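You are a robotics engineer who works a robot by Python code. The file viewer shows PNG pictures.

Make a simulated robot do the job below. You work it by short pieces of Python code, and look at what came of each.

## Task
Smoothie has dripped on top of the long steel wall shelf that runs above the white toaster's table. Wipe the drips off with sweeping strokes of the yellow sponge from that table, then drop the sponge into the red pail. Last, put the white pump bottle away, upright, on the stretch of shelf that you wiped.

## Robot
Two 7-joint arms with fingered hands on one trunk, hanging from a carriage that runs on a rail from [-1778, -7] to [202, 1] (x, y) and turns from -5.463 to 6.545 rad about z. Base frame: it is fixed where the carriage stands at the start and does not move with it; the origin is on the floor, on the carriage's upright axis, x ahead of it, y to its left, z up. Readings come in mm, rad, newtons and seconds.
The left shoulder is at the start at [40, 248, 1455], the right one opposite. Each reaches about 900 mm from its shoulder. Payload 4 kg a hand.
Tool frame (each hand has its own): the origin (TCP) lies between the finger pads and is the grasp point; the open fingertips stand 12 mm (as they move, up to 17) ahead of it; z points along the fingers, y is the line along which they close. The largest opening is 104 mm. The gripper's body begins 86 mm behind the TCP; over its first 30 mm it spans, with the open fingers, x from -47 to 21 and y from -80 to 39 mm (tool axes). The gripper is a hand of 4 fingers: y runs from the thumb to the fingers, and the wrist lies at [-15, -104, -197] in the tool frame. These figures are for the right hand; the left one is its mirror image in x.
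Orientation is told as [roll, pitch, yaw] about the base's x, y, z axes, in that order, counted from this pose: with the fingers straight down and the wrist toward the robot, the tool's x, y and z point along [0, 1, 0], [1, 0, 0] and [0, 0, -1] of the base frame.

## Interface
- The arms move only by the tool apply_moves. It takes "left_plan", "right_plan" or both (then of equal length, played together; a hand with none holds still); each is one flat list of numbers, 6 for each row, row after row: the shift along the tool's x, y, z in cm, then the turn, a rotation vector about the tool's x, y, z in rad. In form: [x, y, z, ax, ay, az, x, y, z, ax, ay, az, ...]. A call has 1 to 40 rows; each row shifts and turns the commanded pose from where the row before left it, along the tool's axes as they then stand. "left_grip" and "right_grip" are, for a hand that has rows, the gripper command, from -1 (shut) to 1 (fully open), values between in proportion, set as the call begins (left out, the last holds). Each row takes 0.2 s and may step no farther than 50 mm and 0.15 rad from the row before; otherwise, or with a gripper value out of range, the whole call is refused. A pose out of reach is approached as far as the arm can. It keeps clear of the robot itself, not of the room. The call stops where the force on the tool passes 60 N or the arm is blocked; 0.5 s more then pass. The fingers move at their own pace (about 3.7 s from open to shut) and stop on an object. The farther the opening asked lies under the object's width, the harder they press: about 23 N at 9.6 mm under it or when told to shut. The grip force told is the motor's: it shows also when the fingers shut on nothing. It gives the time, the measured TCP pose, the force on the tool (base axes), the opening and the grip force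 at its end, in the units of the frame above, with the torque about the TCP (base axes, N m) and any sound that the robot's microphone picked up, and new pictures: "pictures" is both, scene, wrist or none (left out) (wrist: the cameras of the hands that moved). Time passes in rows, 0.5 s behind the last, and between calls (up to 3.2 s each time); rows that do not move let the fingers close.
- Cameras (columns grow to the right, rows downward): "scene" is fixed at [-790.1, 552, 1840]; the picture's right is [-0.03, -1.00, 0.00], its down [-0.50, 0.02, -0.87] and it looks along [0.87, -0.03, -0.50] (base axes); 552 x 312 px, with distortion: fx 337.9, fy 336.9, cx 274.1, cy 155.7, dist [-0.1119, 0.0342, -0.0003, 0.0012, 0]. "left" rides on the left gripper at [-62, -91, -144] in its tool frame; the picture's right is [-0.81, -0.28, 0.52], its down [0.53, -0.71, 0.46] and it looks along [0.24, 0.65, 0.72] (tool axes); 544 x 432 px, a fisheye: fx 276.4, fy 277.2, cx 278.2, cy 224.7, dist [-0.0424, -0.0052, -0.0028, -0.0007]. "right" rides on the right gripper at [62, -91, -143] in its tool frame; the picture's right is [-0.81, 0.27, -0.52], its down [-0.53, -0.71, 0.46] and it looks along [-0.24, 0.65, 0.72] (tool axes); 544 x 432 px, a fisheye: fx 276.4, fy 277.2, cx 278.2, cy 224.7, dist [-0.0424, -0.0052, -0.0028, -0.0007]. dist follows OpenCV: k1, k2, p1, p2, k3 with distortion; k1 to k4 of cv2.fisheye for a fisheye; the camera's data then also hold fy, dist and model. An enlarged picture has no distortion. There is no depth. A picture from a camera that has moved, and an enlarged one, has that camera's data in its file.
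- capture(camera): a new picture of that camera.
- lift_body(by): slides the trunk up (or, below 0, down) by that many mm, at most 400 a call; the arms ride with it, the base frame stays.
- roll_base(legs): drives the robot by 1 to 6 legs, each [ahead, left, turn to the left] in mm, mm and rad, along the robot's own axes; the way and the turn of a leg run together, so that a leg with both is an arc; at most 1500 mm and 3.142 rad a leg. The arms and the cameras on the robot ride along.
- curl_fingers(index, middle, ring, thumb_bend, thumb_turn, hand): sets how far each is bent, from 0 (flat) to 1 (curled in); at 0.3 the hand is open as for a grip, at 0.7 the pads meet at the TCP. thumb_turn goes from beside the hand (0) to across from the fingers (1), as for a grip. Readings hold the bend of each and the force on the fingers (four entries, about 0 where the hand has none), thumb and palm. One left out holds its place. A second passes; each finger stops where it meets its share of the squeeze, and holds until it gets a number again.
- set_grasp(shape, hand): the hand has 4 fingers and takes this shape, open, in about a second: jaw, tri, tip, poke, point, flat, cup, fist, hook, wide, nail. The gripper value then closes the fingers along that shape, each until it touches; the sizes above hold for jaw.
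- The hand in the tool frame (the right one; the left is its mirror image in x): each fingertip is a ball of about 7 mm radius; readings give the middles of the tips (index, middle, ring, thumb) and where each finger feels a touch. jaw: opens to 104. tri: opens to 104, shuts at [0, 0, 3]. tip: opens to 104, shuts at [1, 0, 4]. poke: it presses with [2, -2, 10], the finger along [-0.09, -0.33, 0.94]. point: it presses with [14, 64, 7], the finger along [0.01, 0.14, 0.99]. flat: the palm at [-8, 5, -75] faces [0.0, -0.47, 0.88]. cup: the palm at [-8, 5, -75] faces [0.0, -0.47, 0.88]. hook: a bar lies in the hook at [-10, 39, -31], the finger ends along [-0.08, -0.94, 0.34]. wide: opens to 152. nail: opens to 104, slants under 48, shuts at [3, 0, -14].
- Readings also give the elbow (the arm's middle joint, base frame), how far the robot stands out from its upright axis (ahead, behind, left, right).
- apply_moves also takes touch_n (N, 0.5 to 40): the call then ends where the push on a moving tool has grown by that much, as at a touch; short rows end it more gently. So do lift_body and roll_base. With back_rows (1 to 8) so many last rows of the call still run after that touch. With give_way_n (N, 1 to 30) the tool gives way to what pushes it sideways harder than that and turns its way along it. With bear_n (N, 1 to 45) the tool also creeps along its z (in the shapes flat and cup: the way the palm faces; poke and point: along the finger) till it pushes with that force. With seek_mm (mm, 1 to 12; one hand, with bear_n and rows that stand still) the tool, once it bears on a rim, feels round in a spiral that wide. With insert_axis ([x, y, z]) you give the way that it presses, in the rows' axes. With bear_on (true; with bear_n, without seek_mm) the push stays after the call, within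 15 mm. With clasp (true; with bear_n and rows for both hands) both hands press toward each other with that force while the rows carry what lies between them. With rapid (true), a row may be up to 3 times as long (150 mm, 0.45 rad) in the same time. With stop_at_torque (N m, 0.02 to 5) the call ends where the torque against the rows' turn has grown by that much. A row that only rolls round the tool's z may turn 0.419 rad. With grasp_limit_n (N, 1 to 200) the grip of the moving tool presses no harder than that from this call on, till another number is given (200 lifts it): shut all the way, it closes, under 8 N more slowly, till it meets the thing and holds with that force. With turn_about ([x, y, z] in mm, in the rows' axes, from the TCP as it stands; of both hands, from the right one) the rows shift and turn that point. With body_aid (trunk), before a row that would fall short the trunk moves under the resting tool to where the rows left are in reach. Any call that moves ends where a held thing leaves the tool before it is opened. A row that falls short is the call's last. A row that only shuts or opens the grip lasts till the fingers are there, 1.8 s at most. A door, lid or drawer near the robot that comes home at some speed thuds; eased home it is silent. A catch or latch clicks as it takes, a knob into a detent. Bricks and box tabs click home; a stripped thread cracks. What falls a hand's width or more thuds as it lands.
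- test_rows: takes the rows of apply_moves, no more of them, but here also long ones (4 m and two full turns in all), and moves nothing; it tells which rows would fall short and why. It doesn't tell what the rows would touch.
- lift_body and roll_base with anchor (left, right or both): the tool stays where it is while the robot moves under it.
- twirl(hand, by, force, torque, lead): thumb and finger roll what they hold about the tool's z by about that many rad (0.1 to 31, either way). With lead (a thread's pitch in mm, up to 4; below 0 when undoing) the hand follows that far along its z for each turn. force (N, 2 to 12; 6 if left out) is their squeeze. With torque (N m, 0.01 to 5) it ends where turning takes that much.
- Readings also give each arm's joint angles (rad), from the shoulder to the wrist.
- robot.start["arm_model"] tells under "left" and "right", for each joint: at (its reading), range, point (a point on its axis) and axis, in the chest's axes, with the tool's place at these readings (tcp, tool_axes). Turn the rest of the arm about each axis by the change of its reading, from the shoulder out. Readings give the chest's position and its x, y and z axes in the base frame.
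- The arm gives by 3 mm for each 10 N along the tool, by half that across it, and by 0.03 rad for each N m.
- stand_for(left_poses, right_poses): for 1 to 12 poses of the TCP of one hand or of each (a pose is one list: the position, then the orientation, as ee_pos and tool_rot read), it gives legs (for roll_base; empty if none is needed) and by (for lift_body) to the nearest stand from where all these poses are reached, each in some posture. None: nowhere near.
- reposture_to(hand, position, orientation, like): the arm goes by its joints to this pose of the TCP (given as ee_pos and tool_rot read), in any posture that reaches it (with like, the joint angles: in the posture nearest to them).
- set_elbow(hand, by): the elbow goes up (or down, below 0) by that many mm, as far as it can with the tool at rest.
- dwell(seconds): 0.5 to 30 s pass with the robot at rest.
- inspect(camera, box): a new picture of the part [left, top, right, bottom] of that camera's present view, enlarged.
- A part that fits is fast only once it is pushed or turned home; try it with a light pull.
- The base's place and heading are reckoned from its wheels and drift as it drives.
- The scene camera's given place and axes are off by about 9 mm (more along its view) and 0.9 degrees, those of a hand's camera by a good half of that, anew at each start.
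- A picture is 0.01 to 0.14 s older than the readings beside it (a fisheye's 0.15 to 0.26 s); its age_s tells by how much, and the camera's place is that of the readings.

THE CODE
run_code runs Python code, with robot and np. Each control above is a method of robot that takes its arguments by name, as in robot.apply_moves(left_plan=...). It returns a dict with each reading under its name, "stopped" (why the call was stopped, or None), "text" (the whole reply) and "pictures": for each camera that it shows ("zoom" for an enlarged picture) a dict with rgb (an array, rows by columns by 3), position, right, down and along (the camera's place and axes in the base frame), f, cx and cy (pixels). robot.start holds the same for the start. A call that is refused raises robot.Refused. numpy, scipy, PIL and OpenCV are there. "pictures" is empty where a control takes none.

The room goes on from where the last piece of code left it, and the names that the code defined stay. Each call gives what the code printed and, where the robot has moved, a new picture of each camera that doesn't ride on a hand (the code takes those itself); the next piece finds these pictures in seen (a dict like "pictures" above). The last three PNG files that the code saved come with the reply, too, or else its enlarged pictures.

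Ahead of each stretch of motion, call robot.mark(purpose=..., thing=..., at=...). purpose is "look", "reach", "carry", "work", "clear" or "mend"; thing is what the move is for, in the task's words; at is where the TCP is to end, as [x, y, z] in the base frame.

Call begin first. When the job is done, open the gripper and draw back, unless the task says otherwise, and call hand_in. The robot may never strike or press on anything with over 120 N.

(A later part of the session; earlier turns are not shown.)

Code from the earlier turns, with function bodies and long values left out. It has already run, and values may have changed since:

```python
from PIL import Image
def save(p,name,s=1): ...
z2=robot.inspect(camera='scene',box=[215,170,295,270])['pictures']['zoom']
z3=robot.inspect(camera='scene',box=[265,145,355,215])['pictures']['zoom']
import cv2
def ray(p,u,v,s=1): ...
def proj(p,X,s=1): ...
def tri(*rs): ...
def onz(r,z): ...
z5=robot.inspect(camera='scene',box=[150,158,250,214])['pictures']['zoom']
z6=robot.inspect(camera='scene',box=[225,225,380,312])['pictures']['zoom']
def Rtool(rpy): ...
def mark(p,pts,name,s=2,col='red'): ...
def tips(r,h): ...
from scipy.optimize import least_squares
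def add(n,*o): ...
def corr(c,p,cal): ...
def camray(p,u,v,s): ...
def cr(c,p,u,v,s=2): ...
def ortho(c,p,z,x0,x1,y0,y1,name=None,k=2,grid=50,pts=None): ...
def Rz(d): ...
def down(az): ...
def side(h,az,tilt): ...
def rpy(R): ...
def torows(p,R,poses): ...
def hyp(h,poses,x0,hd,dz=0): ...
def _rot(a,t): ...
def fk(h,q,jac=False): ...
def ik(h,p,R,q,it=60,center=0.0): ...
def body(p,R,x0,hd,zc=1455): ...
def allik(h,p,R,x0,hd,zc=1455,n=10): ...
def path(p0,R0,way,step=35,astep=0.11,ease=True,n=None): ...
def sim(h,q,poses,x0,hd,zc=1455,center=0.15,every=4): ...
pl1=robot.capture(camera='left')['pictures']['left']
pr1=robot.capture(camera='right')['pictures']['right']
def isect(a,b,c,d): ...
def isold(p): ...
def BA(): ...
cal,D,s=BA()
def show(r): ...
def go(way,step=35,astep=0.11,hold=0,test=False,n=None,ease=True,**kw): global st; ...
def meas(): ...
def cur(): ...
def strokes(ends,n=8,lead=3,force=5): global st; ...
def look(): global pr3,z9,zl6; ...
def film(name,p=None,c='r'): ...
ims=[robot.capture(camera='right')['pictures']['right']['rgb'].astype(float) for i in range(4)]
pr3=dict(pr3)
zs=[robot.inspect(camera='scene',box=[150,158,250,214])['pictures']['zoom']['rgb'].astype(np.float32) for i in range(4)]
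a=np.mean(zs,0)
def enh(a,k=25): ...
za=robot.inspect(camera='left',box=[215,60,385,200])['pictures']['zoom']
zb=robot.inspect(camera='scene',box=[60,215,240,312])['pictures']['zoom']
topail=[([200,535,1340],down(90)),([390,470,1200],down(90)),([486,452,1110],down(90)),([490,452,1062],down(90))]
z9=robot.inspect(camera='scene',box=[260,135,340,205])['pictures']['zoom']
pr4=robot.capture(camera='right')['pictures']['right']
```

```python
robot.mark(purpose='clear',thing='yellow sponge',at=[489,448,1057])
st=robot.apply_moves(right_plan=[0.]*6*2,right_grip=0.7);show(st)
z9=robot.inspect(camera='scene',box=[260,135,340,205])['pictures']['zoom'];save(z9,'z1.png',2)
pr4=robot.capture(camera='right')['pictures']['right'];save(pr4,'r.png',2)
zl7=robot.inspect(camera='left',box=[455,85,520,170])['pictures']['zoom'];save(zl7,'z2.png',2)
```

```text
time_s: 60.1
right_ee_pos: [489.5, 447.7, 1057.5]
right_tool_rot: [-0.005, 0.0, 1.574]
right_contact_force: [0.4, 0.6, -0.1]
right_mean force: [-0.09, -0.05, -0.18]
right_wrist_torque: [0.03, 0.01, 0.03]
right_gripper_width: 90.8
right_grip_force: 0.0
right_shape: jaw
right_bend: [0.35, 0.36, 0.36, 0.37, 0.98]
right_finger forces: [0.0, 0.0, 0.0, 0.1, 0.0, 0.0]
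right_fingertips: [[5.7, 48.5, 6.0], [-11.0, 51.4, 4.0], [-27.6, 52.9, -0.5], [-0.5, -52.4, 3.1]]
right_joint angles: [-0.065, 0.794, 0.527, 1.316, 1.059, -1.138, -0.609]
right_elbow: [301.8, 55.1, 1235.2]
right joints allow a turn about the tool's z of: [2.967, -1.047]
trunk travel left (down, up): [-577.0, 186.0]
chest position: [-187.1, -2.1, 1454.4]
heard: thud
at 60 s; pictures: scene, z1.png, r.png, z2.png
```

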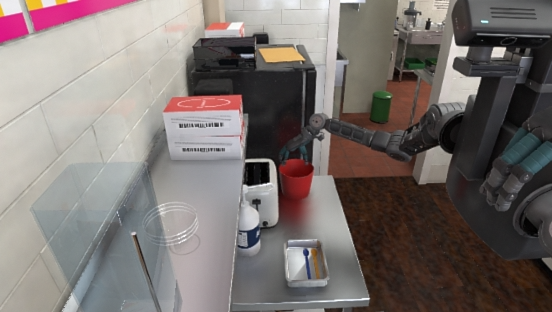

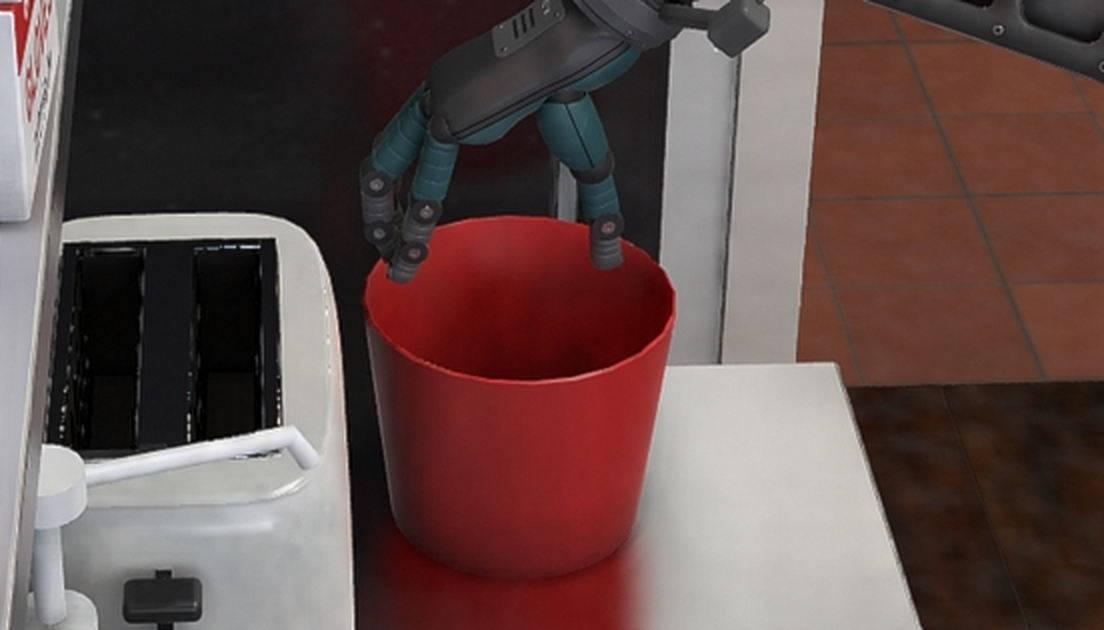

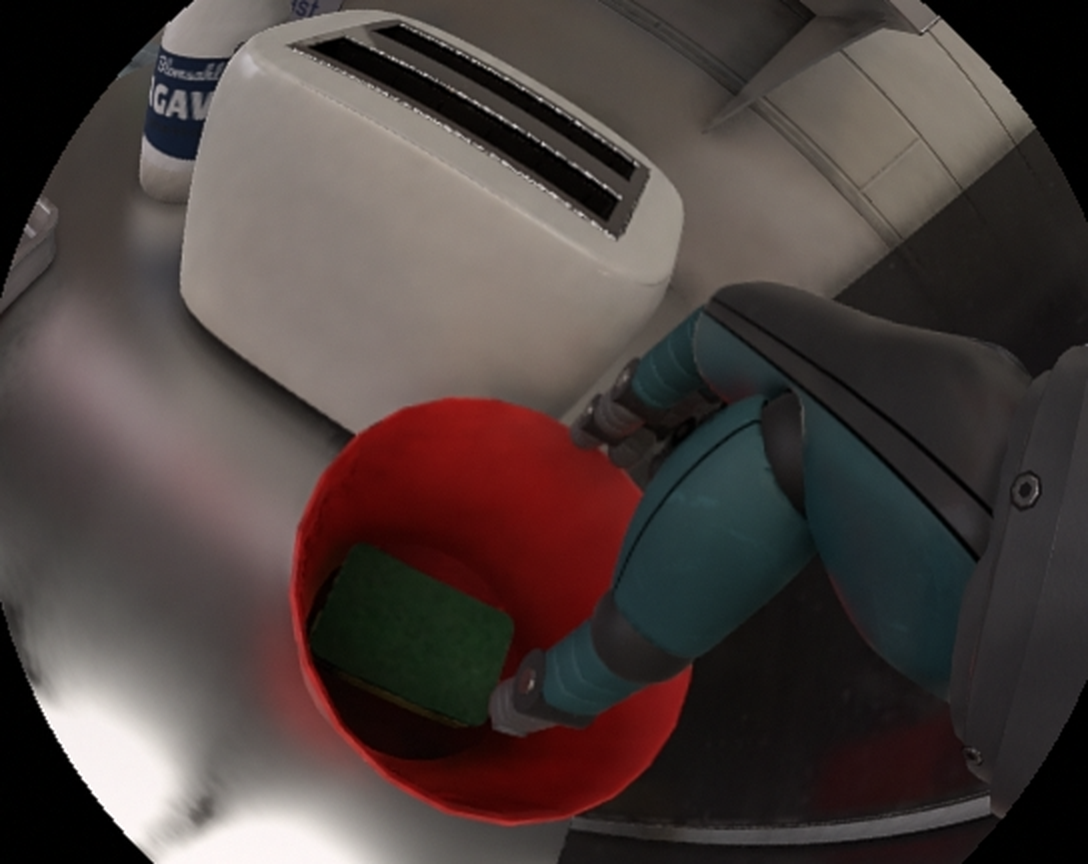

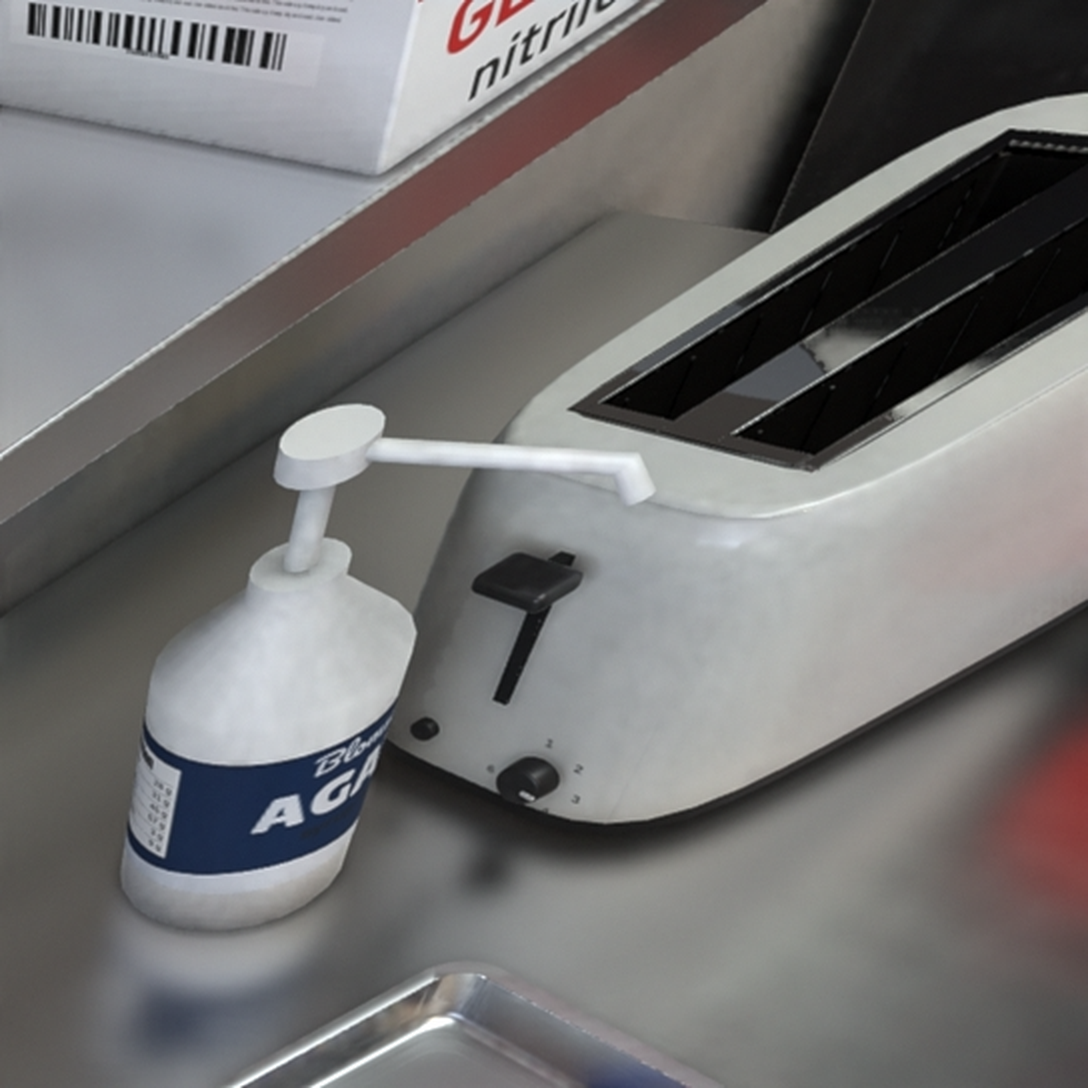

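```python
sil=[('l',zl7,146,710,2,1),('l',zl7,123,860,2,1),('l',zl7,408,670,2,-1),('l',zl7,350,845,2,-1),('s',z2,582,330,2,-1),('s',z2,588,470,2,-1),('r',pr1,354,75,2,1),('r',pr1,322,160,2,1),('r',pr1,430,118,2,-1),('r',pr4,148,100,2,1),('r',pr4,140,170,2,1)]
A=[];b=[]
for c,p,u,v,s_,sg in sil:
    o,d=cr(c,p,u,v,s_);n=np.array([d[1],-d[0]]);n/=np.linalg.norm(n);A.append([n[0],n[1],-sg]);b.append(n@o[:2])
sol=np.linalg.lstsq(np.array(A),np.array(b),rcond=None)[0];print(sol,np.array(A)@sol-b)
def zat(r,xy):
    o,d=r;t=(np.array(xy)-o[:2])@d[:2]/(d[:2]@d[:2]);return o+d*t
for n,uv in dict(shoulderL=(154,660),shoulderR=(416,632),labeltopL=(144,720),labelbotL=(127,835),baseL=(121,885),necktop=(300,563),neckL=(250,578),top=(332,432)).items(): print(n,zat(cr('l',zl7,*uv),sol[:2]))
print('nozzle bend',tri(cr('l',zl7,630,462),cr('s',z2,651,86)),'tip',tri(cr('l',zl7,639,497),cr('s',z2,664,103)))
print('lever corner',[onz(cr('l',zl7,*a),1066) for a in [(472,580),(535,600),(582,568),(520,552)]])
print('toaster foot',[onz(cr('l',zl7,*a),910) for a in [(390,745),(470,790),(560,818),(650,820),(750,780),(1000,650)]])
print('shelf lip',[(lambda o,d:o+d*(643-o[1])/d[1])(*cr('l',zl7,*a)) for a in [(0,447),(0,522),(400,170),(400,245)]])
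print('tray rim',tri(cr('s',z6,418,103),cr('l',pl1,1003,343),cr('r',pr1,276,185)))
q=np.array(st['right_joint angles']);X,R,P=fk('right',q);print((P[4:]-X)@R)
```

```text
[131.2 651.2  49.7] [ 0.8  0.6  0.3  0.4 -1.5 -1.7 -0.2 -1.5  0.9 -0.1 -1.2]
shoulderL [  95.2  686.5 1072.2]
shoulderR [ 160.7  613.6 1071.8]
labeltopL [  95.   686.7 1030.6]
labelbotL [ 95.3 686.4 940.2]
baseL [ 96.  685.8 895.6]
necktop [ 130.6  651.9 1119.2]
neckL [ 118.7  664.5 1114.6]
top [ 130.8  651.7 1187.8]
nozzle bend (array([ 163.6,  557.4, 1176.8]), [1.5, 1.5]) tip (array([ 164.6,  550. , 1163.5]), [0.9, 0.9])
lever corner [array([ 199.8,  626.7, 1066. ]), array([ 200.8,  597.6, 1066. ]), array([ 222.8,  599.4, 1066. ]), array([ 220.8,  626. , 1066. ])]
toaster foot [array([233.3, 664.7, 910. ]), array([228.8, 612.5, 910. ]), array([235. , 570.2, 910. ]), array([253.2, 543.9, 910. ]), array([292.3, 536.4, 910. ]), array([397.8, 532.8, 910. ])]
shelf lip [array([ -31.6,  643. , 1303.9]), array([ -30.1,  643. , 1267.5]), array([ 123.3,  643. , 1304.1]), array([ 131.5,  643. , 1270.5])]
tray rim (array([124.7, 511.7, 944.2]), [1.1, 1.1, 0.9])
[[ 109.  -306.8 -170.3]
 [ -15.  -104.4 -197.3]
 [ -15.1  -71.3 -153.3]]
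at 60 s; pictures: none, as the robot has not moved
```

```python
BX,BH=-187.1,90.25
BC=np.array([131.2,651.2]);AZ=70;TI=10;GZ=1018
def bpose(c,dz,az,dep=16):
    R=side('right',az,TI);return np.r_[c[0],c[1],GZ+dz]+R[:,2]*dep,R
G=bpose(BC,0,AZ);print(G[0])
def W(X): return Rz(BH)@X+[BX,-2,1454.5]
q0=np.array(st['right_joint angles'])
pre=(np.array([92,520,1065.]),side('right',74,TI))
qp,e=ik('right',*body(*pre,BX,BH),[-0.1,0.12,-0.35,1.76,1.89,1.23,-0.29],60,0.5);print(np.array2string(qp,precision=2),e)
HP=np.array([[6,59,3],[-28,60,0],[0,-60,2],[-38,65,-45],[14,60,-45],[-40,30,-90],[-45,-30,-120],[62,-91,-143],[-15,-104,-197]])
jp=[]
for t in np.linspace(0,1,11):
    X,R,P=fk('right',q0*(1-t)+qp*t);X=W(X);R=Rz(BH)@R;H=X+HP@R.T;jp.append((X,R))
    print(X,'z',np.array2string(R[:,2],precision=2),'min',H.min(0),'max',H.max(0),'elbow',W(P[3]))
```

```text
[ 136.6  666.  1015.2]
[-0.09  0.09 -0.41  1.65  1.75  1.34 -0.1 ] 1.034123683127083e-15
[ 489.4  446.8 1056.7] z [ 0.01 -0.   -1.  ] min [ 426.7  342.9 1053.6] max [ 533.8  511.9 1253.9] elbow [ 303.2   52.6 1236.8]
[ 442.8  498.4 1037.6] z [-0.04  0.19 -0.98] min [ 382.4  358.4 1024.4] max [ 491.2  557.1 1210.6] elbow [ 285.4   51.9 1218.5]
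[ 392.1  542.  1029.4] z [-0.1   0.37 -0.92] min [ 333.4  370.9 1005.9] max [ 444.5  598.1 1171.4] elbow [ 266.2   51.1 1201.5]
[ 341.1  575.6 1030.5] z [-0.16  0.54 -0.83] min [281.7 380.4 998.8] max [ 400.7  626.9 1137.1] elbow [ 245.6   49.9 1186.1]
[ 293.2  598.3 1038.3] z [-0.19  0.69 -0.7 ] min [ 229.6  386.6 1001.6] max [ 361.5  643.  1110.8] elbow [ 223.9   48.6 1172.3]
[ 250.5  609.8 1049.5] z [-0.2   0.81 -0.56] min [ 178.9  389.6 1011.4] max [ 326.2  646.4 1119.3] elbow [ 201.1   47.  1160.3]
[ 213.7  610.4 1060.6] z [-0.17  0.9  -0.41] min [ 130.9  389.4 1025.1] max [ 293.4  637.9 1123.7] elbow [ 177.4   45.2 1150.1]
[ 181.8  600.8 1068.7] z [-0.1   0.95 -0.29] min [  86.3  386.  1039.3] max [ 261.1  618.5 1122.1] elbow [ 153.    43.3 1141.9]
[ 152.8  581.6 1071.9] z [ 0.01  0.98 -0.2 ] min [  44.8  379.5 1044.5] max [ 226.4  589.3 1127.1] elbow [ 128.1   41.2 1135.6]
[ 123.8  553.8 1070. ] z [ 0.14  0.98 -0.16] min [  -3.   370.  1040.5] max [ 186.8  562.4 1138.1] elbow [ 102.8   39.  1131.3]
[  92.   518.  1064.5] z [ 0.27  0.95 -0.17] min [ -62.2  357.7 1034.9] max [ 149.8  536.4 1150.4] elbow [  77.3   36.8 1129. ]
at 60 s; pictures: none, as the robot has not moved
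```

```python
def sbox(P,lo,hi):
    d=np.maximum(np.array(lo)-P,P-np.array(hi));return np.linalg.norm(np.maximum(d,0),axis=1)+np.minimum(d.max(1),0)
def scyl(P,c,r,top):
    d=np.c_[np.linalg.norm(P[:,:2]-c,axis=1)-r,P[:,2]-top];return np.linalg.norm(np.maximum(d,0),axis=1)+np.minimum(d.max(1),0)
def sseg(P,a,b,r):
    a,b=np.array(a,float),np.array(b,float);t=np.clip((P-a)@(b-a)/((b-a)@(b-a)),0,1);return np.linalg.norm(P-a-t[:,None]*(b-a),axis=1)-r
ON=['toaster','lever','pail','bottle','nozzle','shelf','boxes','tray','table']
def dists(P): return np.stack([sbox(P,[228,532,900],[520,700,1092]),sbox(P,[199,596,1054],[230,628,1068]),scyl(P,[488,437],80,1036),scyl(P,BC,50,1110),sseg(P,[131,651,1178],[165,550,1170],14),sbox(P,[-1200,641,1265],[600,930,1301]),sbox(P,[121,645,1300],[258,877,1470]),sbox(P,[-72,365,900],[130,515,946]),sbox(P,[-120,243,860],[620,930,903])],1)
HR=np.array([8,8,8,11,11,15,22,25,50])
def spheres(q):
    X,R,P=fk('right',q);X=W(X);R=Rz(BH)@R;a,b=W(P[3]),W(P[5])
    return X,R,np.vstack([X+HP@R.T,[a,(2*a+b)/3,(a+2*b)/3]]),np.r_[HR,65,55,55]
def bez(x,t):
    c1=q0+(qp-q0)/3+x[:7];c2=q0+2*(qp-q0)/3+x[7:];return (1-t)**3*q0+3*(1-t)**2*t*c1+3*(1-t)*t*t*c2+t**3*qp
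ts=np.linspace(0,1,17)
def cost(x):
    r=list(x*1.2);Xs=[]
    for t in ts:
        q=bez(x,t);X,R,S,rad=spheres(q);Xs.append(X)
        m=min(45,5+400*t)
        r.append(np.maximum(0,m-(dists(S).min(1)-rad)).max()/4)
        r.append(np.exp(-(q[5]/0.35)**2)*max(0,q[4]-0.95)*8)
    Xs=np.array(Xs);r+=list(np.diff(Xs,axis=0).ravel()/60)
    return np.array(r)
so=least_squares(cost,np.zeros(14),max_nfev=40)
jp=[]
for t in np.linspace(0,1,15):
    q=bez(so.x,t);X,R,S,rad=spheres(q);d=dists(S)-rad[:,None];jp.append((X,R))
    print(X,np.array2string(q,precision=2),'clear %.0f %s'%(d.min(),ON[d.min(0).argmin()]))
PC=np.array([-40,750.])
carryB=[bpose([128,640],16,70),bpose([105,565],55,76),bpose([85,548],150,84),bpose([25,548],370,98),bpose([5,580],430,100),bpose([-36,735],425,100),bpose(PC,406,100)]
p,R=cur()
reach=path(p,R,jp[1:-1]+[pre],step=34,astep=0.125)
print(len(reach))
print(robot.test_rows(right_plan=torows(p,R,reach+[G]+carryB))['text'])
```

```text
[ 489.4  446.8 1056.7] [-0.07  0.79  0.53  1.32  1.06 -1.14 -0.61] clear 10 pail
[ 542.7  438.4 1093.5] [-0.2   0.83  0.6   1.42  0.95 -0.97 -0.58] clear 32 toaster
[ 556.3  445.8 1120.3] [-0.3   0.83  0.64  1.52  0.88 -0.78 -0.55] clear 48 toaster
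[ 541.4  458.5 1133.5] [-0.38  0.78  0.65  1.61  0.85 -0.58 -0.52] clear 54 toaster
[ 507.7  469.6 1137.3] [-0.43  0.7   0.63  1.68  0.86 -0.37 -0.49] clear 60 pail
[ 464.   475.9 1138.1] [-0.46  0.59  0.58  1.75  0.89 -0.15 -0.46] clear 51 pail
[ 417.9  476.9 1140.1] [-0.46  0.47  0.51  1.8   0.95  0.08 -0.43] clear 45 pail
[ 374.7  473.6 1143.2] [-0.45  0.35  0.43  1.83  1.03  0.29 -0.4 ] clear 66 pail
[ 335.6  468.4 1143.9] [-0.43  0.23  0.33  1.86  1.12  0.51 -0.36] clear 60 toaster
[ 297.6  465.1 1138.8] [-0.39  0.12  0.22  1.86  1.23  0.7  -0.33] clear 51 toaster
[ 256.3  467.1 1127.6] [-0.34  0.04  0.1   1.86  1.34  0.88 -0.29] clear 45 toaster
[ 209.1  475.9 1113.4] [-0.29 -0.02 -0.03  1.83  1.45  1.04 -0.24] clear 69 nozzle
[ 159.2  489.9 1099.1] [-0.23 -0.04 -0.16  1.79  1.56  1.18 -0.2 ] clear 56 toaster
[ 115.5  504.9 1084.1] [-0.16 -0.   -0.28  1.73  1.66  1.28 -0.15] clear 62 toaster
[  92.   518.  1064.5] [-0.09  0.09 -0.41  1.65  1.75  1.34 -0.1 ] clear 73 tray
29
every row is in reach
right fingertips at the last pose, as now bent (base frame): [[5.0, 779.0, 1425.0], [9.0, 775.0, 1409.0], [11.0, 768.0, 1393.0], [-94.0, 758.0, 1420.0]]
at 60 s; pictures: scene
```

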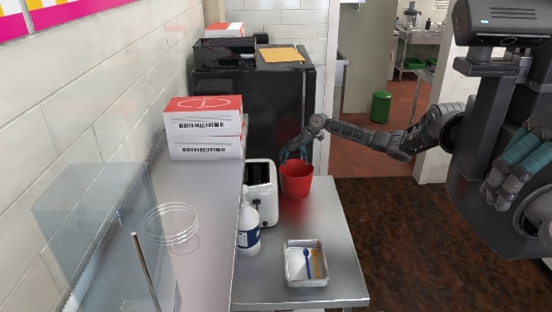

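```python
xs=[489,488,483,471,451,425,394,359,322,284,243,200,157,116,92]
ys=[447,438,440,447,455,461,464,465,465,466,469,477,490,505,520]
jp2=[(np.array([x,y,X[2]+(5 if 0<i<8 else 0)]),R) for i,(x,y,(X,R)) in enumerate(zip(xs,ys,jp))]
p,R=cur()
reach=path(p,R,jp2[1:-1]+[pre],step=34,astep=0.125)
cl=[(dists(X+HP@R_.T)-HR[:,None]).min() for X,R_ in reach];print(np.array(cl))
t=robot.test_rows(right_plan=torows(p,R,reach+[G]+carryB))['text'];print(t)
if 'every row is in reach' in t and min(cl[4:])>25:
    robot.mark(purpose='reach',thing='white pump bottle',at=[137,666,1015])
    st=robot.apply_moves(right_plan=torows(p,R,reach),right_grip=1);show(st)
    pr5=robot.capture(camera='right')['pictures']['right'];save(pr5,'r.png',2)
```

```text
[18.3 23.9 27.2 36.2 48.7 59.9 68.1 63.1 57.9 53.9 52.2 56.8 67.7 76.6
 71.2 65.8 60.6 55.4 50.1 45.7 47.4 57.8 69.5 64.9 54.7 60.6 69.4 73.5]
every row is in reach
right fingertips at the last pose, as now bent (base frame): [[5.0, 779.0, 1426.0], [9.0, 775.0, 1409.0], [10.0, 768.0, 1393.0], [-94.0, 758.0, 1420.0]]
time_s: 66.2
right_ee_pos: [93.5, 517.8, 1063.9]
right_tool_rot: [1.396, -0.002, -0.28]
right_contact_force: [-0.3, -0.1, -0.1]
right_wrist_torque: [-0.01, 0.0, 0.05]
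right_gripper_width: 102.9
right_grip_force: 0.1
right_shape: jaw
right_bend: [0.31, 0.3, 0.3, 0.33, 0.97]
right_finger forces: [0.0, 0.0, 0.1, 0.1, 0.1, 0.0]
right_fingertips: [[5.9, 56.7, 2.8], [-11.4, 59.2, 3.9], [-27.7, 60.6, -0.2], [-0.3, -59.8, 2.4]]
right_joint angles: [-0.033, 0.213, -0.531, 1.649, 1.869, 1.464, -0.061]
right_elbow: [115.5, 55.3, 1135.4]
right joints allow a turn about the tool's z of: [1.571, -3.142]
trunk travel left (down, up): [-577.0, 186.0]
chest position: [-187.1, -2.1, 1455.2]
at 66 s; pictures: scene, r.png
```

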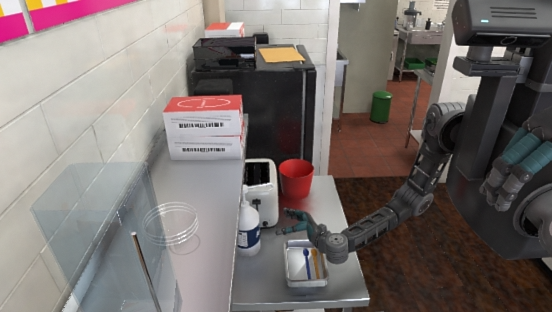

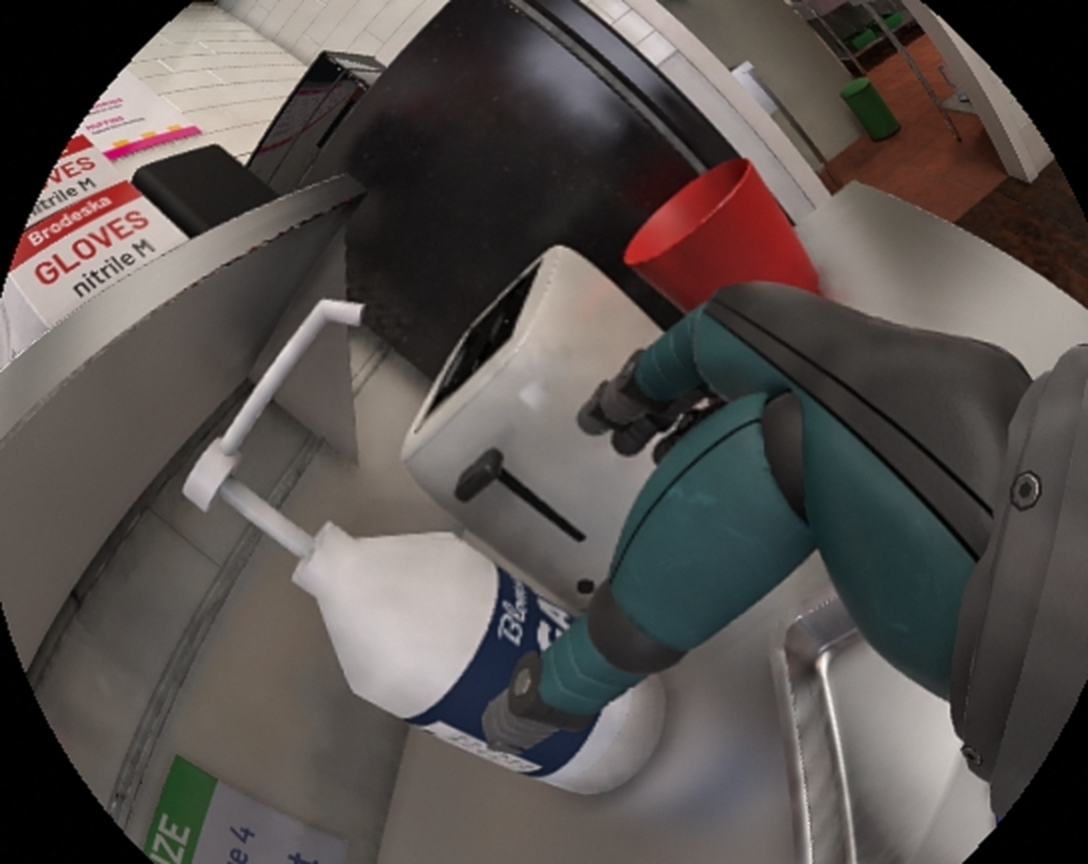

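```python
robot.mark(purpose='reach',thing='white pump bottle',at=[137,666,1015])
st=robot.set_grasp(shape='wide',hand='right');show(st)
pr5=robot.capture(camera='right')['pictures']['right']
def bpts(c,z0=902):
    a=np.linspace(0,2*np.pi,24,endpoint=False)
    return np.vstack([np.c_[c[0]+r_*np.cos(a),c[1]+r_*np.sin(a),np.full(24,z0+h)] for r_,h in [(49.5,2),(49.5,168),(15,217),(19,285)]])
mark(corr('r',pr5,cal),bpts(BC),'r.png')
z9=robot.inspect(camera='scene',box=[230,185,360,280])['pictures']['zoom'];mark(corr('s',z9,cal),np.vstack([tips(st,'right'),bpts(BC)]),'z1.png',2.4)
```

```text
time_s: 67.1
right_ee_pos: [93.4, 518.0, 1064.0]
right_tool_rot: [1.396, -0.002, -0.278]
right_contact_force: [0.6, 1.3, 1.1]
right_wrist_torque: [-0.04, 0.0, 0.03]
right_gripper_width: 150.8
right_grip_force: 0.0
right_shape: wide
right_bend: [0.15, 0.17, 0.14, 0.0, 1.0]
right_finger forces: [0.1, 0.0, 0.1, 0.0, 0.1, 0.1]
right_fingertips: [[6.5, 82.2, -14.2], [-10.5, 80.5, -11.9], [-27.7, 82.3, -14.8], [0.0, -83.3, -13.7]]
right_joint angles: [-0.033, 0.211, -0.529, 1.649, 1.869, 1.464, -0.063]
right_elbow: [115.4, 56.8, 1132.0]
trunk travel left (down, up): [-577.0, 186.0]
chest position: [-187.1, -2.1, 1455.2]
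at 67 s; pictures: scene, r.png, z1.png
```

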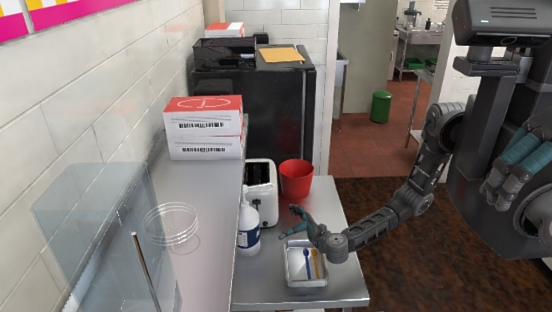

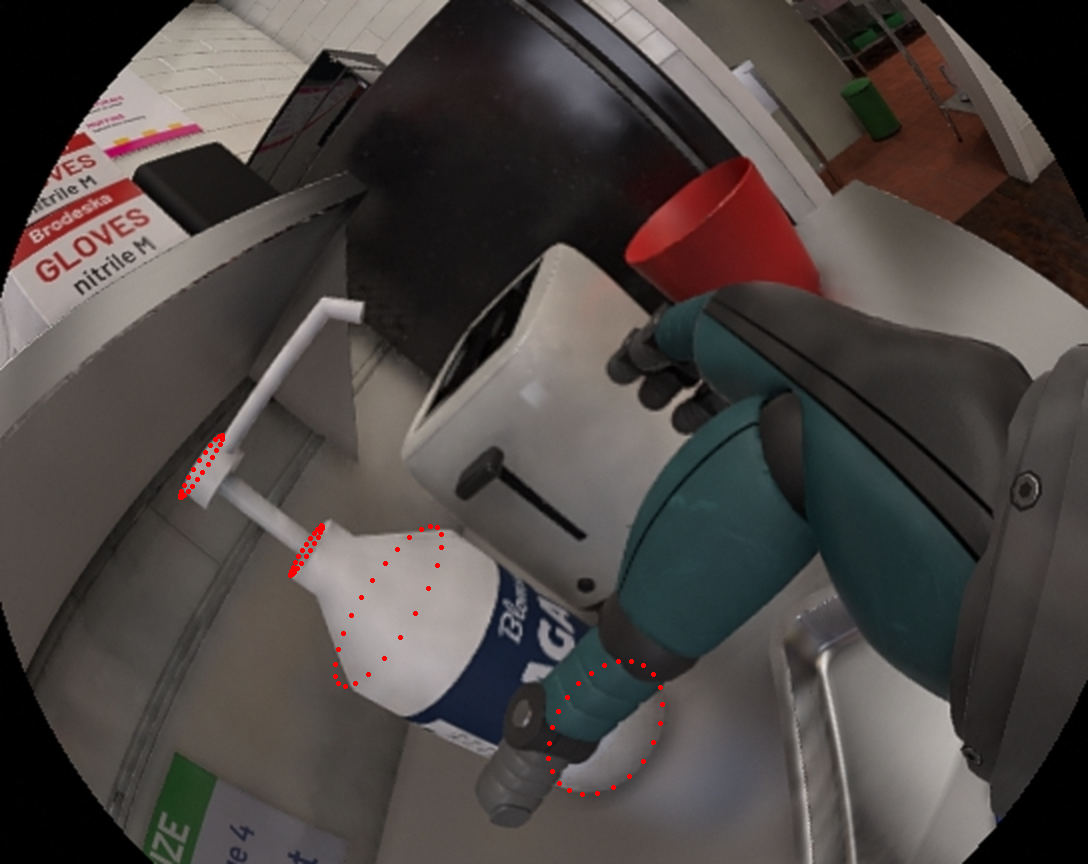

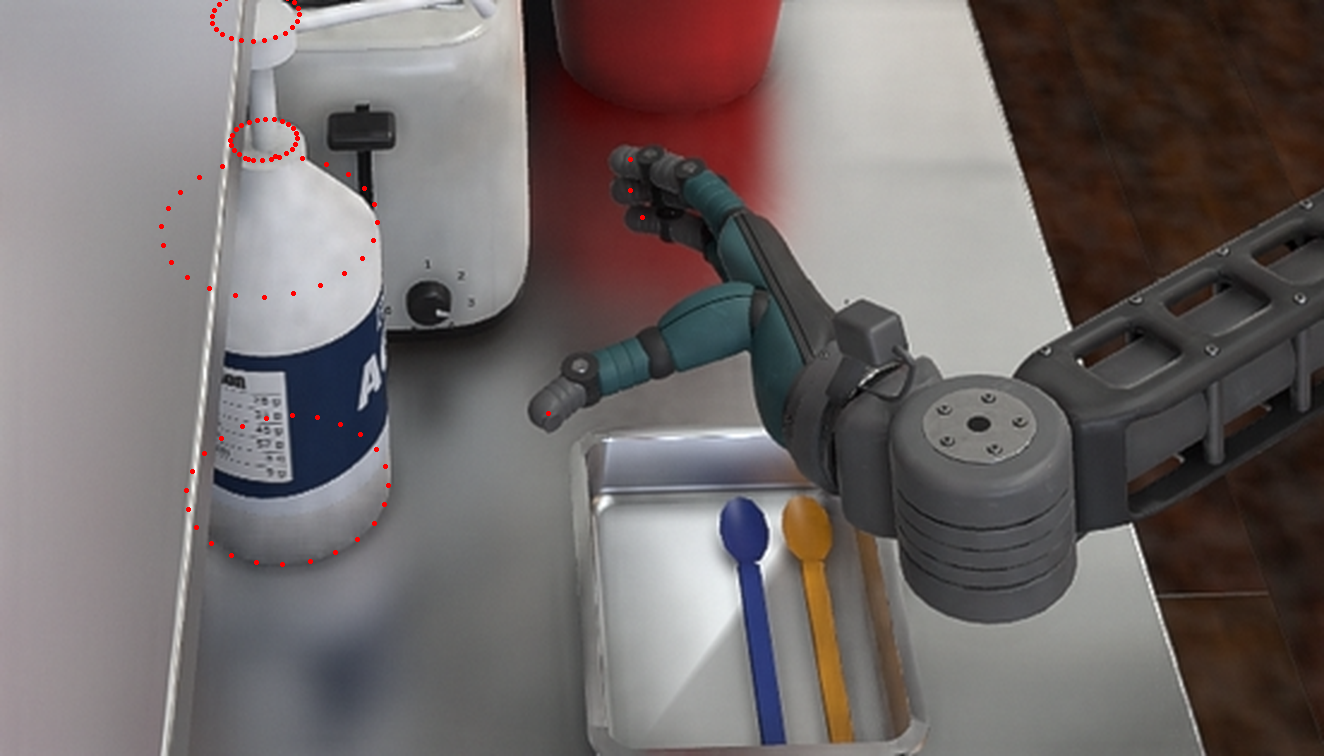

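```python
p,R=cur()
def onplane(r,p0,n):
    o,d=r;return o+d*((p0-o)@n)/(d@n)
for n,uv in dict(tip=(531,398),ip=(573,352),mcp=(645,326),thenar=(700,293),base=(742,283),palm1=(720,250),palm2=(732,280),ibase=(718,218),ipip=(680,182)).items():
    print(n,(onplane(cr('s',z9,*uv,2.4),p+R[:,0]*3,R[:,0])-p)@R)
wc=p+R@[-15,-104,-197];print('wrist',wc,zat(cr('s',z9,978,424,2.4),wc[:2]))
for qq in (np.array(st['right_joint angles']),ik('right',*body(*G,BX,BH),st['right_joint angles'],60,0.1)[0]):
    X,Rt,J=fk('right',qq,True);print(np.array2string(Rz(BH)@J[3:,5],precision=2))
ax=Rz(BH)@fk('right',np.array(st['right_joint angles']),True)[2][3:,5]
print(tri(cr('s',z9,978,424,2.4),(wc,ax))[0]-wc)
```

```text
tip [  3.  -78.5  -5.1]
ip [  3.  -49.1 -16.6]
mcp [  3.  -30.9 -44.7]
thenar [  3.   -8.2 -64.7]
base [  3.   -0.7 -82.2]
palm1 [  3.   21.3 -68.2]
palm2 [  3.    1.1 -77.4]
ibase [  3.   43.8 -63.1]
ipip [  3.   69.6 -40.2]
wrist [ -60.5  357.5 1083.3] [ -58.8  364.2 1120.9]
[-0.08 -0.12 -0.99]
[ 0.04 -0.31 -0.95]
[ 3.3  5.3 36.2]
at 67 s; pictures: none, as the robot has not moved
```

```python
GZ=1018;OFF=np.array([0,9,-13.])
def bpose(c,dz,az):
    R=side('right',az,TI);return np.r_[c[0],c[1],GZ+dz]-R@OFF,R
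BC=np.array([131.5,650.5]);G=bpose(BC,0,AZ);print(G[0])
zh=np.array([np.cos(np.radians(AZ)),np.sin(np.radians(AZ)),0])
robot.mark(purpose='reach',thing='white pump bottle',at=[float(v) for v in G[0]])
r=go([(G[0]-zh*75+[0,0,8],G[1]),G],step=20,hold=1)
print(meas()[0])
def lookb(box=[225,190,325,270]):
    global pr5,z9,zl7
    pr5=robot.capture(camera='right')['pictures']['right'];save(pr5,'r.png',1.8)
    z9=robot.inspect(camera='scene',box=box)['pictures']['zoom'];save(z9,'z1.png',2.2)
    zl7=robot.inspect(camera='left',box=[440,95,510,175])['pictures']['zoom'];save(zl7,'z2.png',1.8)
lookb()
```

```text
[ 127.4  665.6 1015.7]
time_s: 70.0
right_ee_pos: [126.8, 667.0, 1015.7]
right_tool_rot: [1.398, 0.004, -0.347]
right_contact_force: [-0.3, -0.4, -0.1]
right_wrist_torque: [-0.03, -0.01, 0.01]
right_gripper_width: 151.4
right_grip_force: 0.0
right_shape: wide
right_bend: [0.14, 0.16, 0.12, 0.0, 1.0]
right_finger forces: [0.0, 0.0, 0.0, 0.0, 0.0, 0.0]
right_fingertips: [[6.5, 82.2, -14.2], [-10.4, 82.3, -13.1], [-28.0, 84.4, -17.1], [0.5, -83.2, -15.3]]
right_joint angles: [0.473, 0.068, -0.529, 0.838, 1.941, 1.325, 0.206]
right_elbow: [64.8, 212.1, 1179.8]
right joints allow a turn about the tool's z of: [1.571, -3.316]
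trunk travel left (down, up): [-577.0, 186.0]
chest position: [-187.1, -2.1, 1454.7]
[ 127.6  665.6 1015.8]
at 70 s; pictures: scene, r.png, z1.png, z2.png
```

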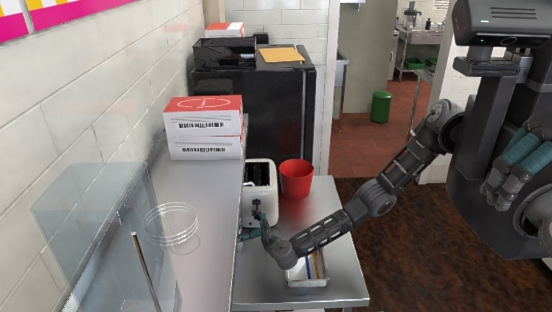

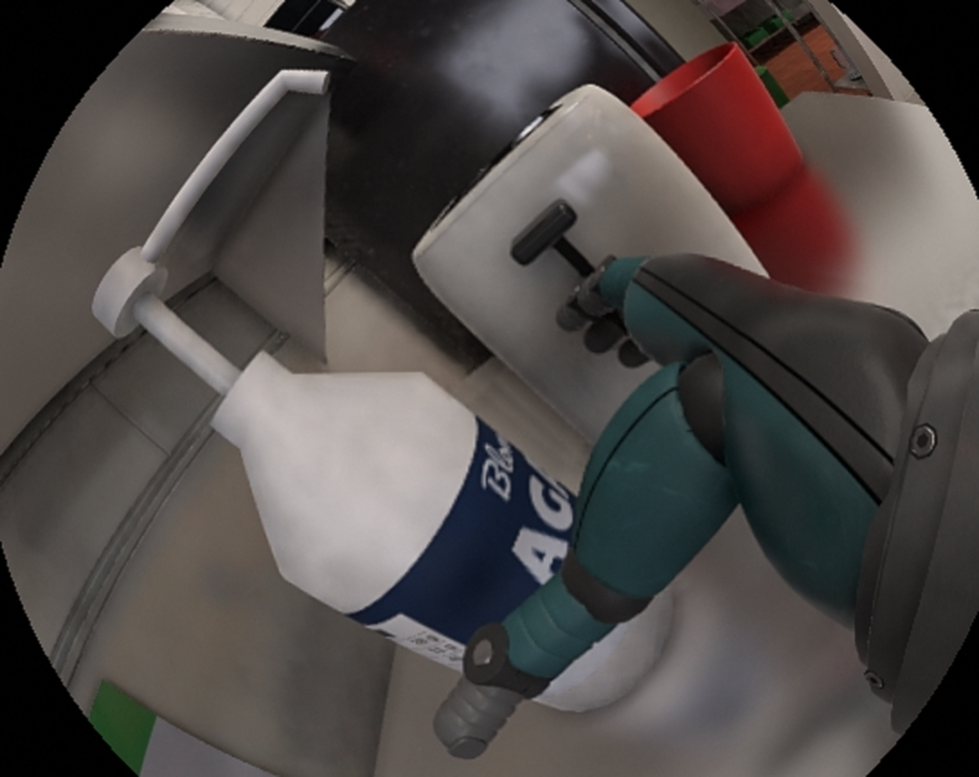

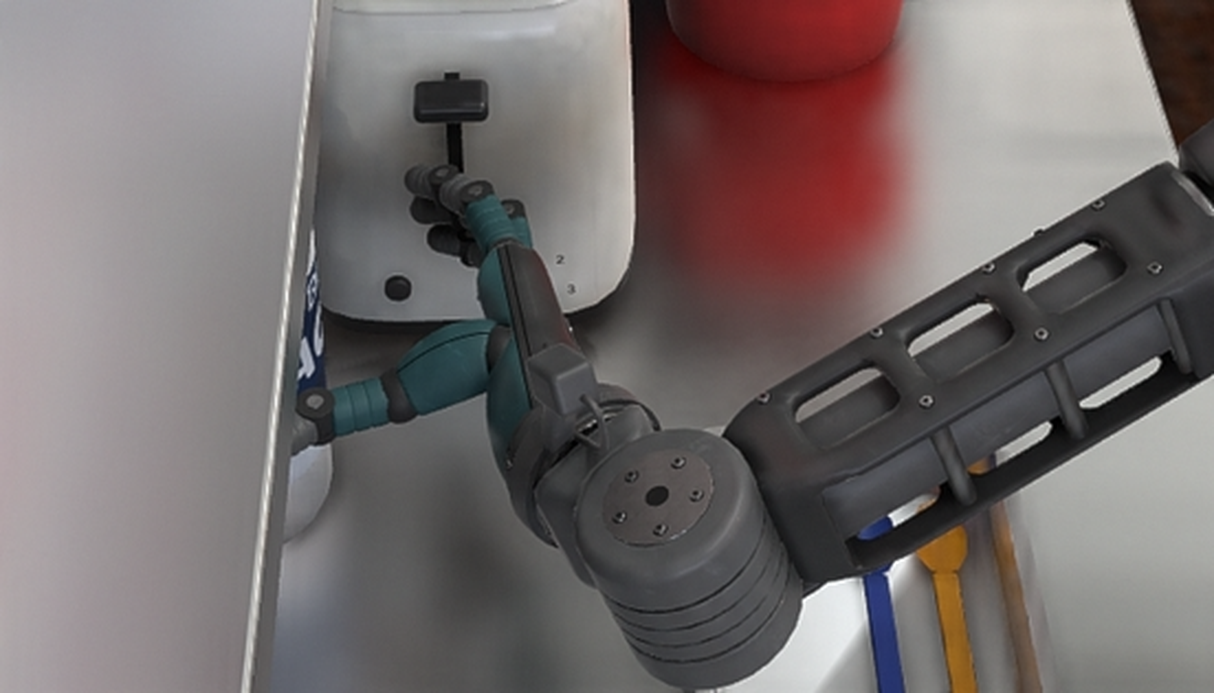

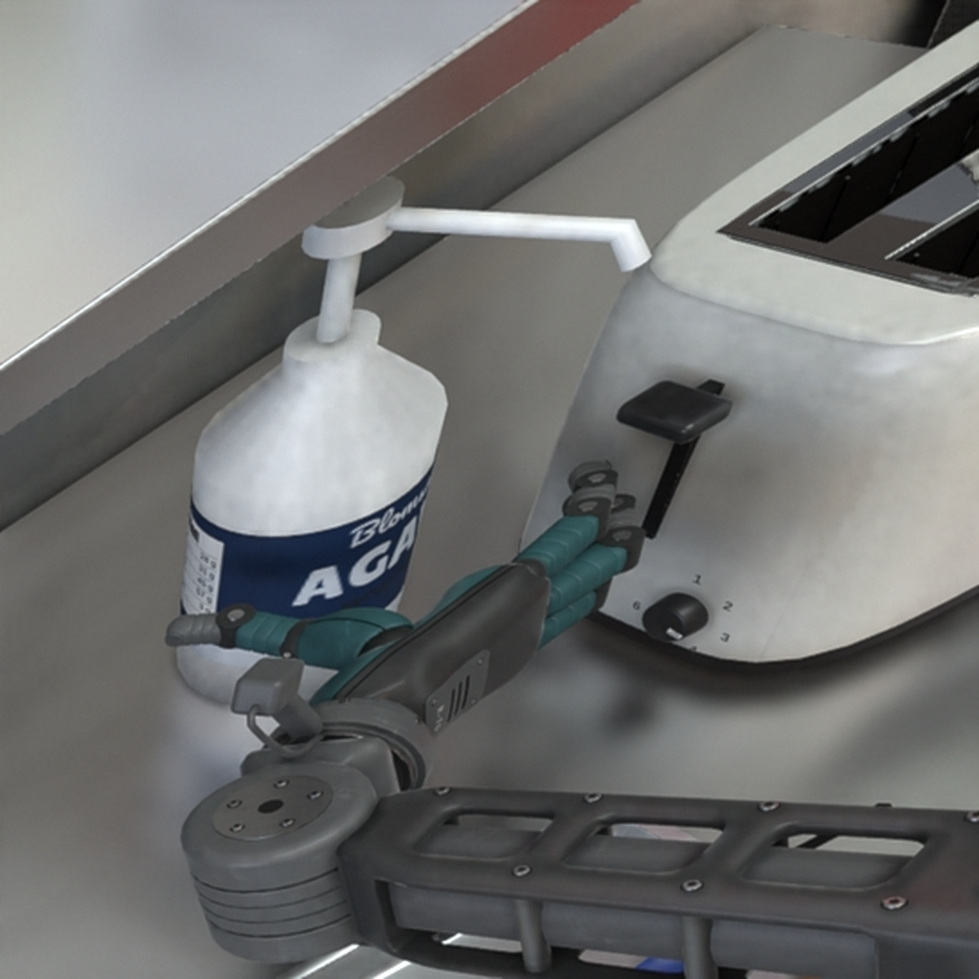

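```python
print('necktop',tri(cr('l',zl7,332,335,1.8),cr('r',pr5,236,390,1.8)))
print('nozzle bend',tri(cr('l',zl7,623,229,1.8),cr('r',pr5,284,80,1.8)))
print('head',tri(cr('l',zl7,352,217,1.8),cr('r',pr5,130,293,1.8)))
prA=pr5
pr5=robot.capture(camera='right')['pictures']['right']
print(np.abs(cv2.GaussianBlur(prA['rgb'].astype(np.float32)-pr5['rgb'],(0,0),1.5)).max())
zl8=robot.inspect(camera='left',box=[440,95,510,175])['pictures']['zoom']
c=tri(cr('l',zl7,332,335,1.8),cr('r',prA,236,390,1.8))[0]
mark(corr('r',pr5,cal),bpts(c),'r.png');mark(corr('l',zl8,cal),np.vstack([bpts(c),bpts(BC)[:24]]),'z2.png')
```

```text
necktop (array([ 142. ,  719.8, 1116.4]), [1.6, 1.6])
nozzle bend (array([ 169.4,  622.2, 1178.8]), [2.3, 2.3])
head (array([ 141.2,  718.6, 1179.5]), [1.9, 1.9])
6.4334426
at 70 s; pictures: r.png, z2.png
```

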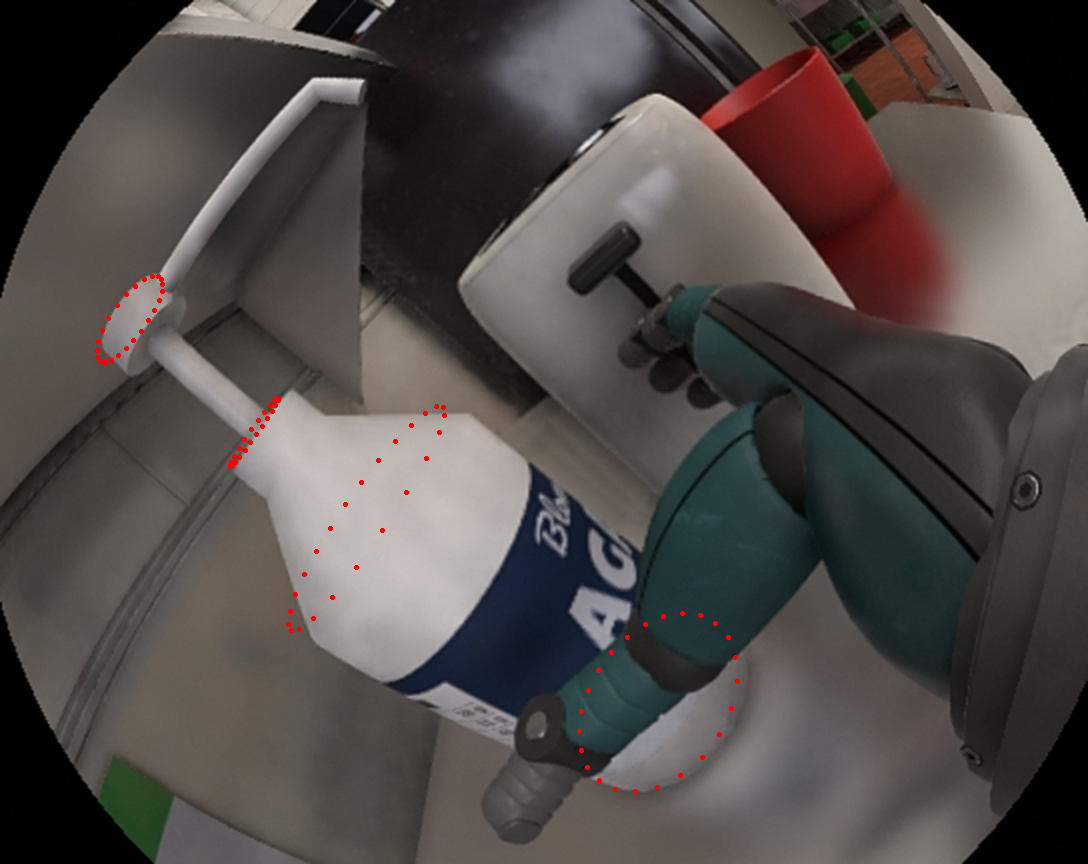

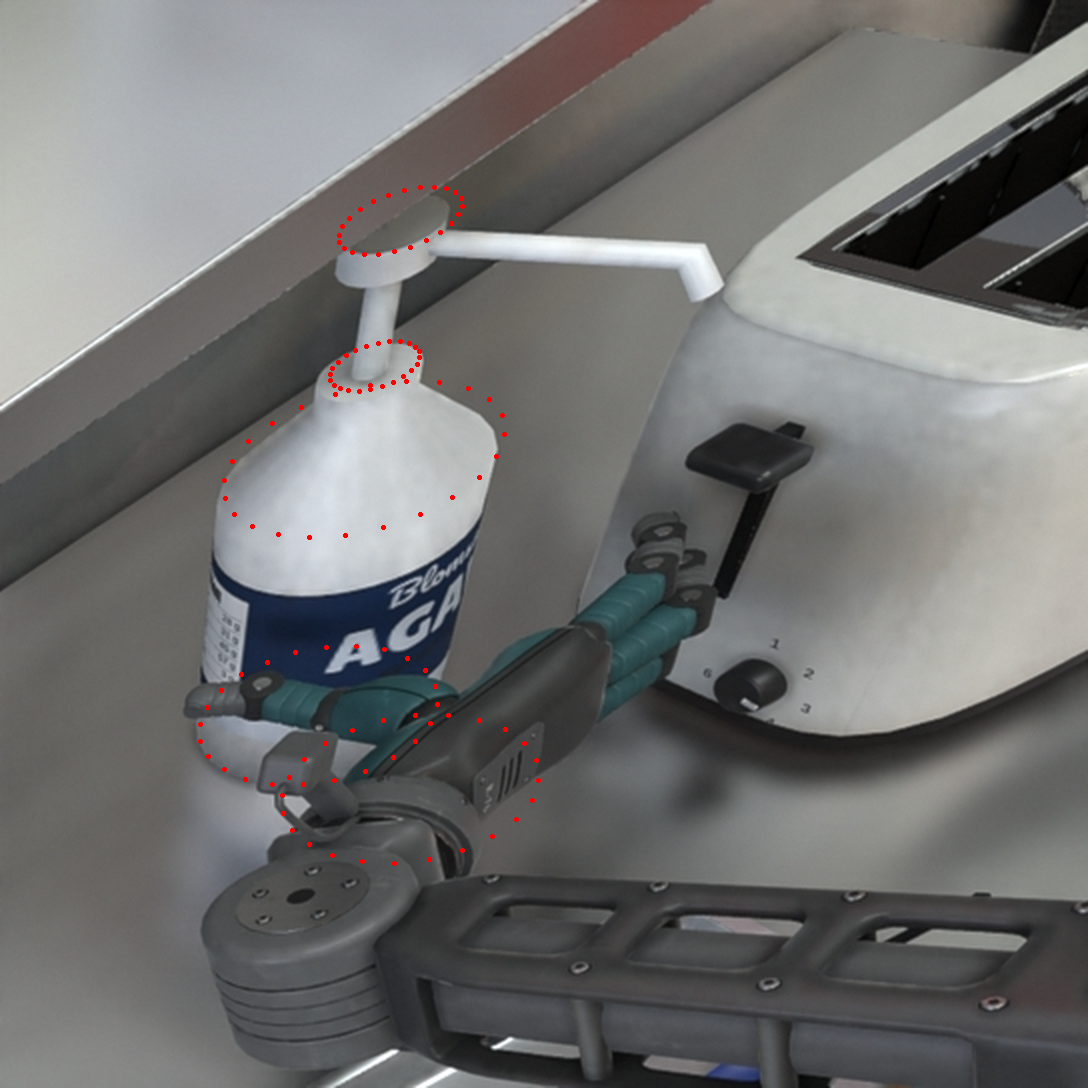

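```python
BC=np.array([141.5,718.3]);AZ=86;OFF=np.array([0,8,-11.]);G=bpose(BC,0,AZ);print(G[0])
carryB=[bpose([138,705],15,86),bpose([112,570],52,86),bpose([88,548],150,88),bpose([25,548],370,98),bpose([5,580],430,100),bpose([-36,735],425,100),bpose(PC,406,100)]
p,R=cur()
print(robot.test_rows(right_plan=torows(p,R,[G]+carryB))['text'])
WP=np.array([[6.5,82,-14],[-28,84,-17],[12,62,-48],[-35,78,-62],[0,-83,-15],[3,-68,-28],[8,-48,-52]])
for X,R_ in path(p,R,[G],12,0.05):
    d=dists(X+WP@R_.T)-9;print(X,d.min(0)[[0,1,3]])
robot.mark(purpose='mend',thing='white pump bottle',at=[float(v) for v in G[0]])
r=go([G],step=10,astep=0.05,ease=False,touch_n=3,right_grip=0.9)
print(meas()[0]);lookb()
c=tri(cr('l',zl7,332,335,1.8),cr('r',prA,236,390,1.8))[0]
mark(corr('r',pr5,cal),bpts(BC,900),'r.png')
```

```text
[ 134.3  729.7 1016.1]
every row is in reach
right fingertips at the last pose, as now bent (base frame): [[33.0, 763.0, 1429.0], [34.0, 761.0, 1413.0], [37.0, 755.0, 1397.0], [-129.0, 733.0, 1424.0]]
[ 128.   669.2 1015.8] [17.6 20.7 42.3]
[ 128.8  677.  1015.9] [15.6 21.3 38.8]
[ 129.9  687.3 1015.9] [12.9 18.3 31.8]
[ 130.9  697.6 1016. ] [10.4 18.6 24.7]
[ 132.  708. 1016.] [ 7.7 24.7 19.3]
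[ 133.1  718.3 1016. ] [ 5.1 34.1 11.8]
[ 133.9  726.  1016.1] [ 3.3 42.4  6.9]
[ 134.3  729.7 1016.1] [ 2.7 46.5  5. ]
time_s: 73.0
right_ee_pos: [133.4, 730.6, 1016.7]
right_tool_rot: [1.394, 0.003, -0.069]
right_contact_force: [0.9, -0.6, -1.5]
right_wrist_torque: [-0.02, -0.02, 0.01]
right_gripper_width: 144.1
right_grip_force: 0.1
right_shape: wide
right_bend: [0.17, 0.18, 0.16, 0.0, 1.0]
right_finger forces: [0.0, 0.0, 0.0, 0.0, 0.0, 0.0]
right_fingertips: [[5.5, 78.3, -11.3], [-11.1, 80.4, -9.1], [-28.0, 80.1, -12.9], [-0.5, -80.1, -10.3]]
right_joint angles: [0.56, 0.143, -0.571, 0.728, 1.922, 0.988, 0.26]
right_elbow: [91.3, 236.7, 1194.6]
right joints allow a turn about the tool's z of: [1.222, -0.524]
trunk travel left (down, up): [-577.0, 186.0]
chest position: [-187.1, -2.1, 1454.7]
[ 134.4  728.9 1017.6]
at 73 s; pictures: scene, z1.png, z2.png, r.png
```

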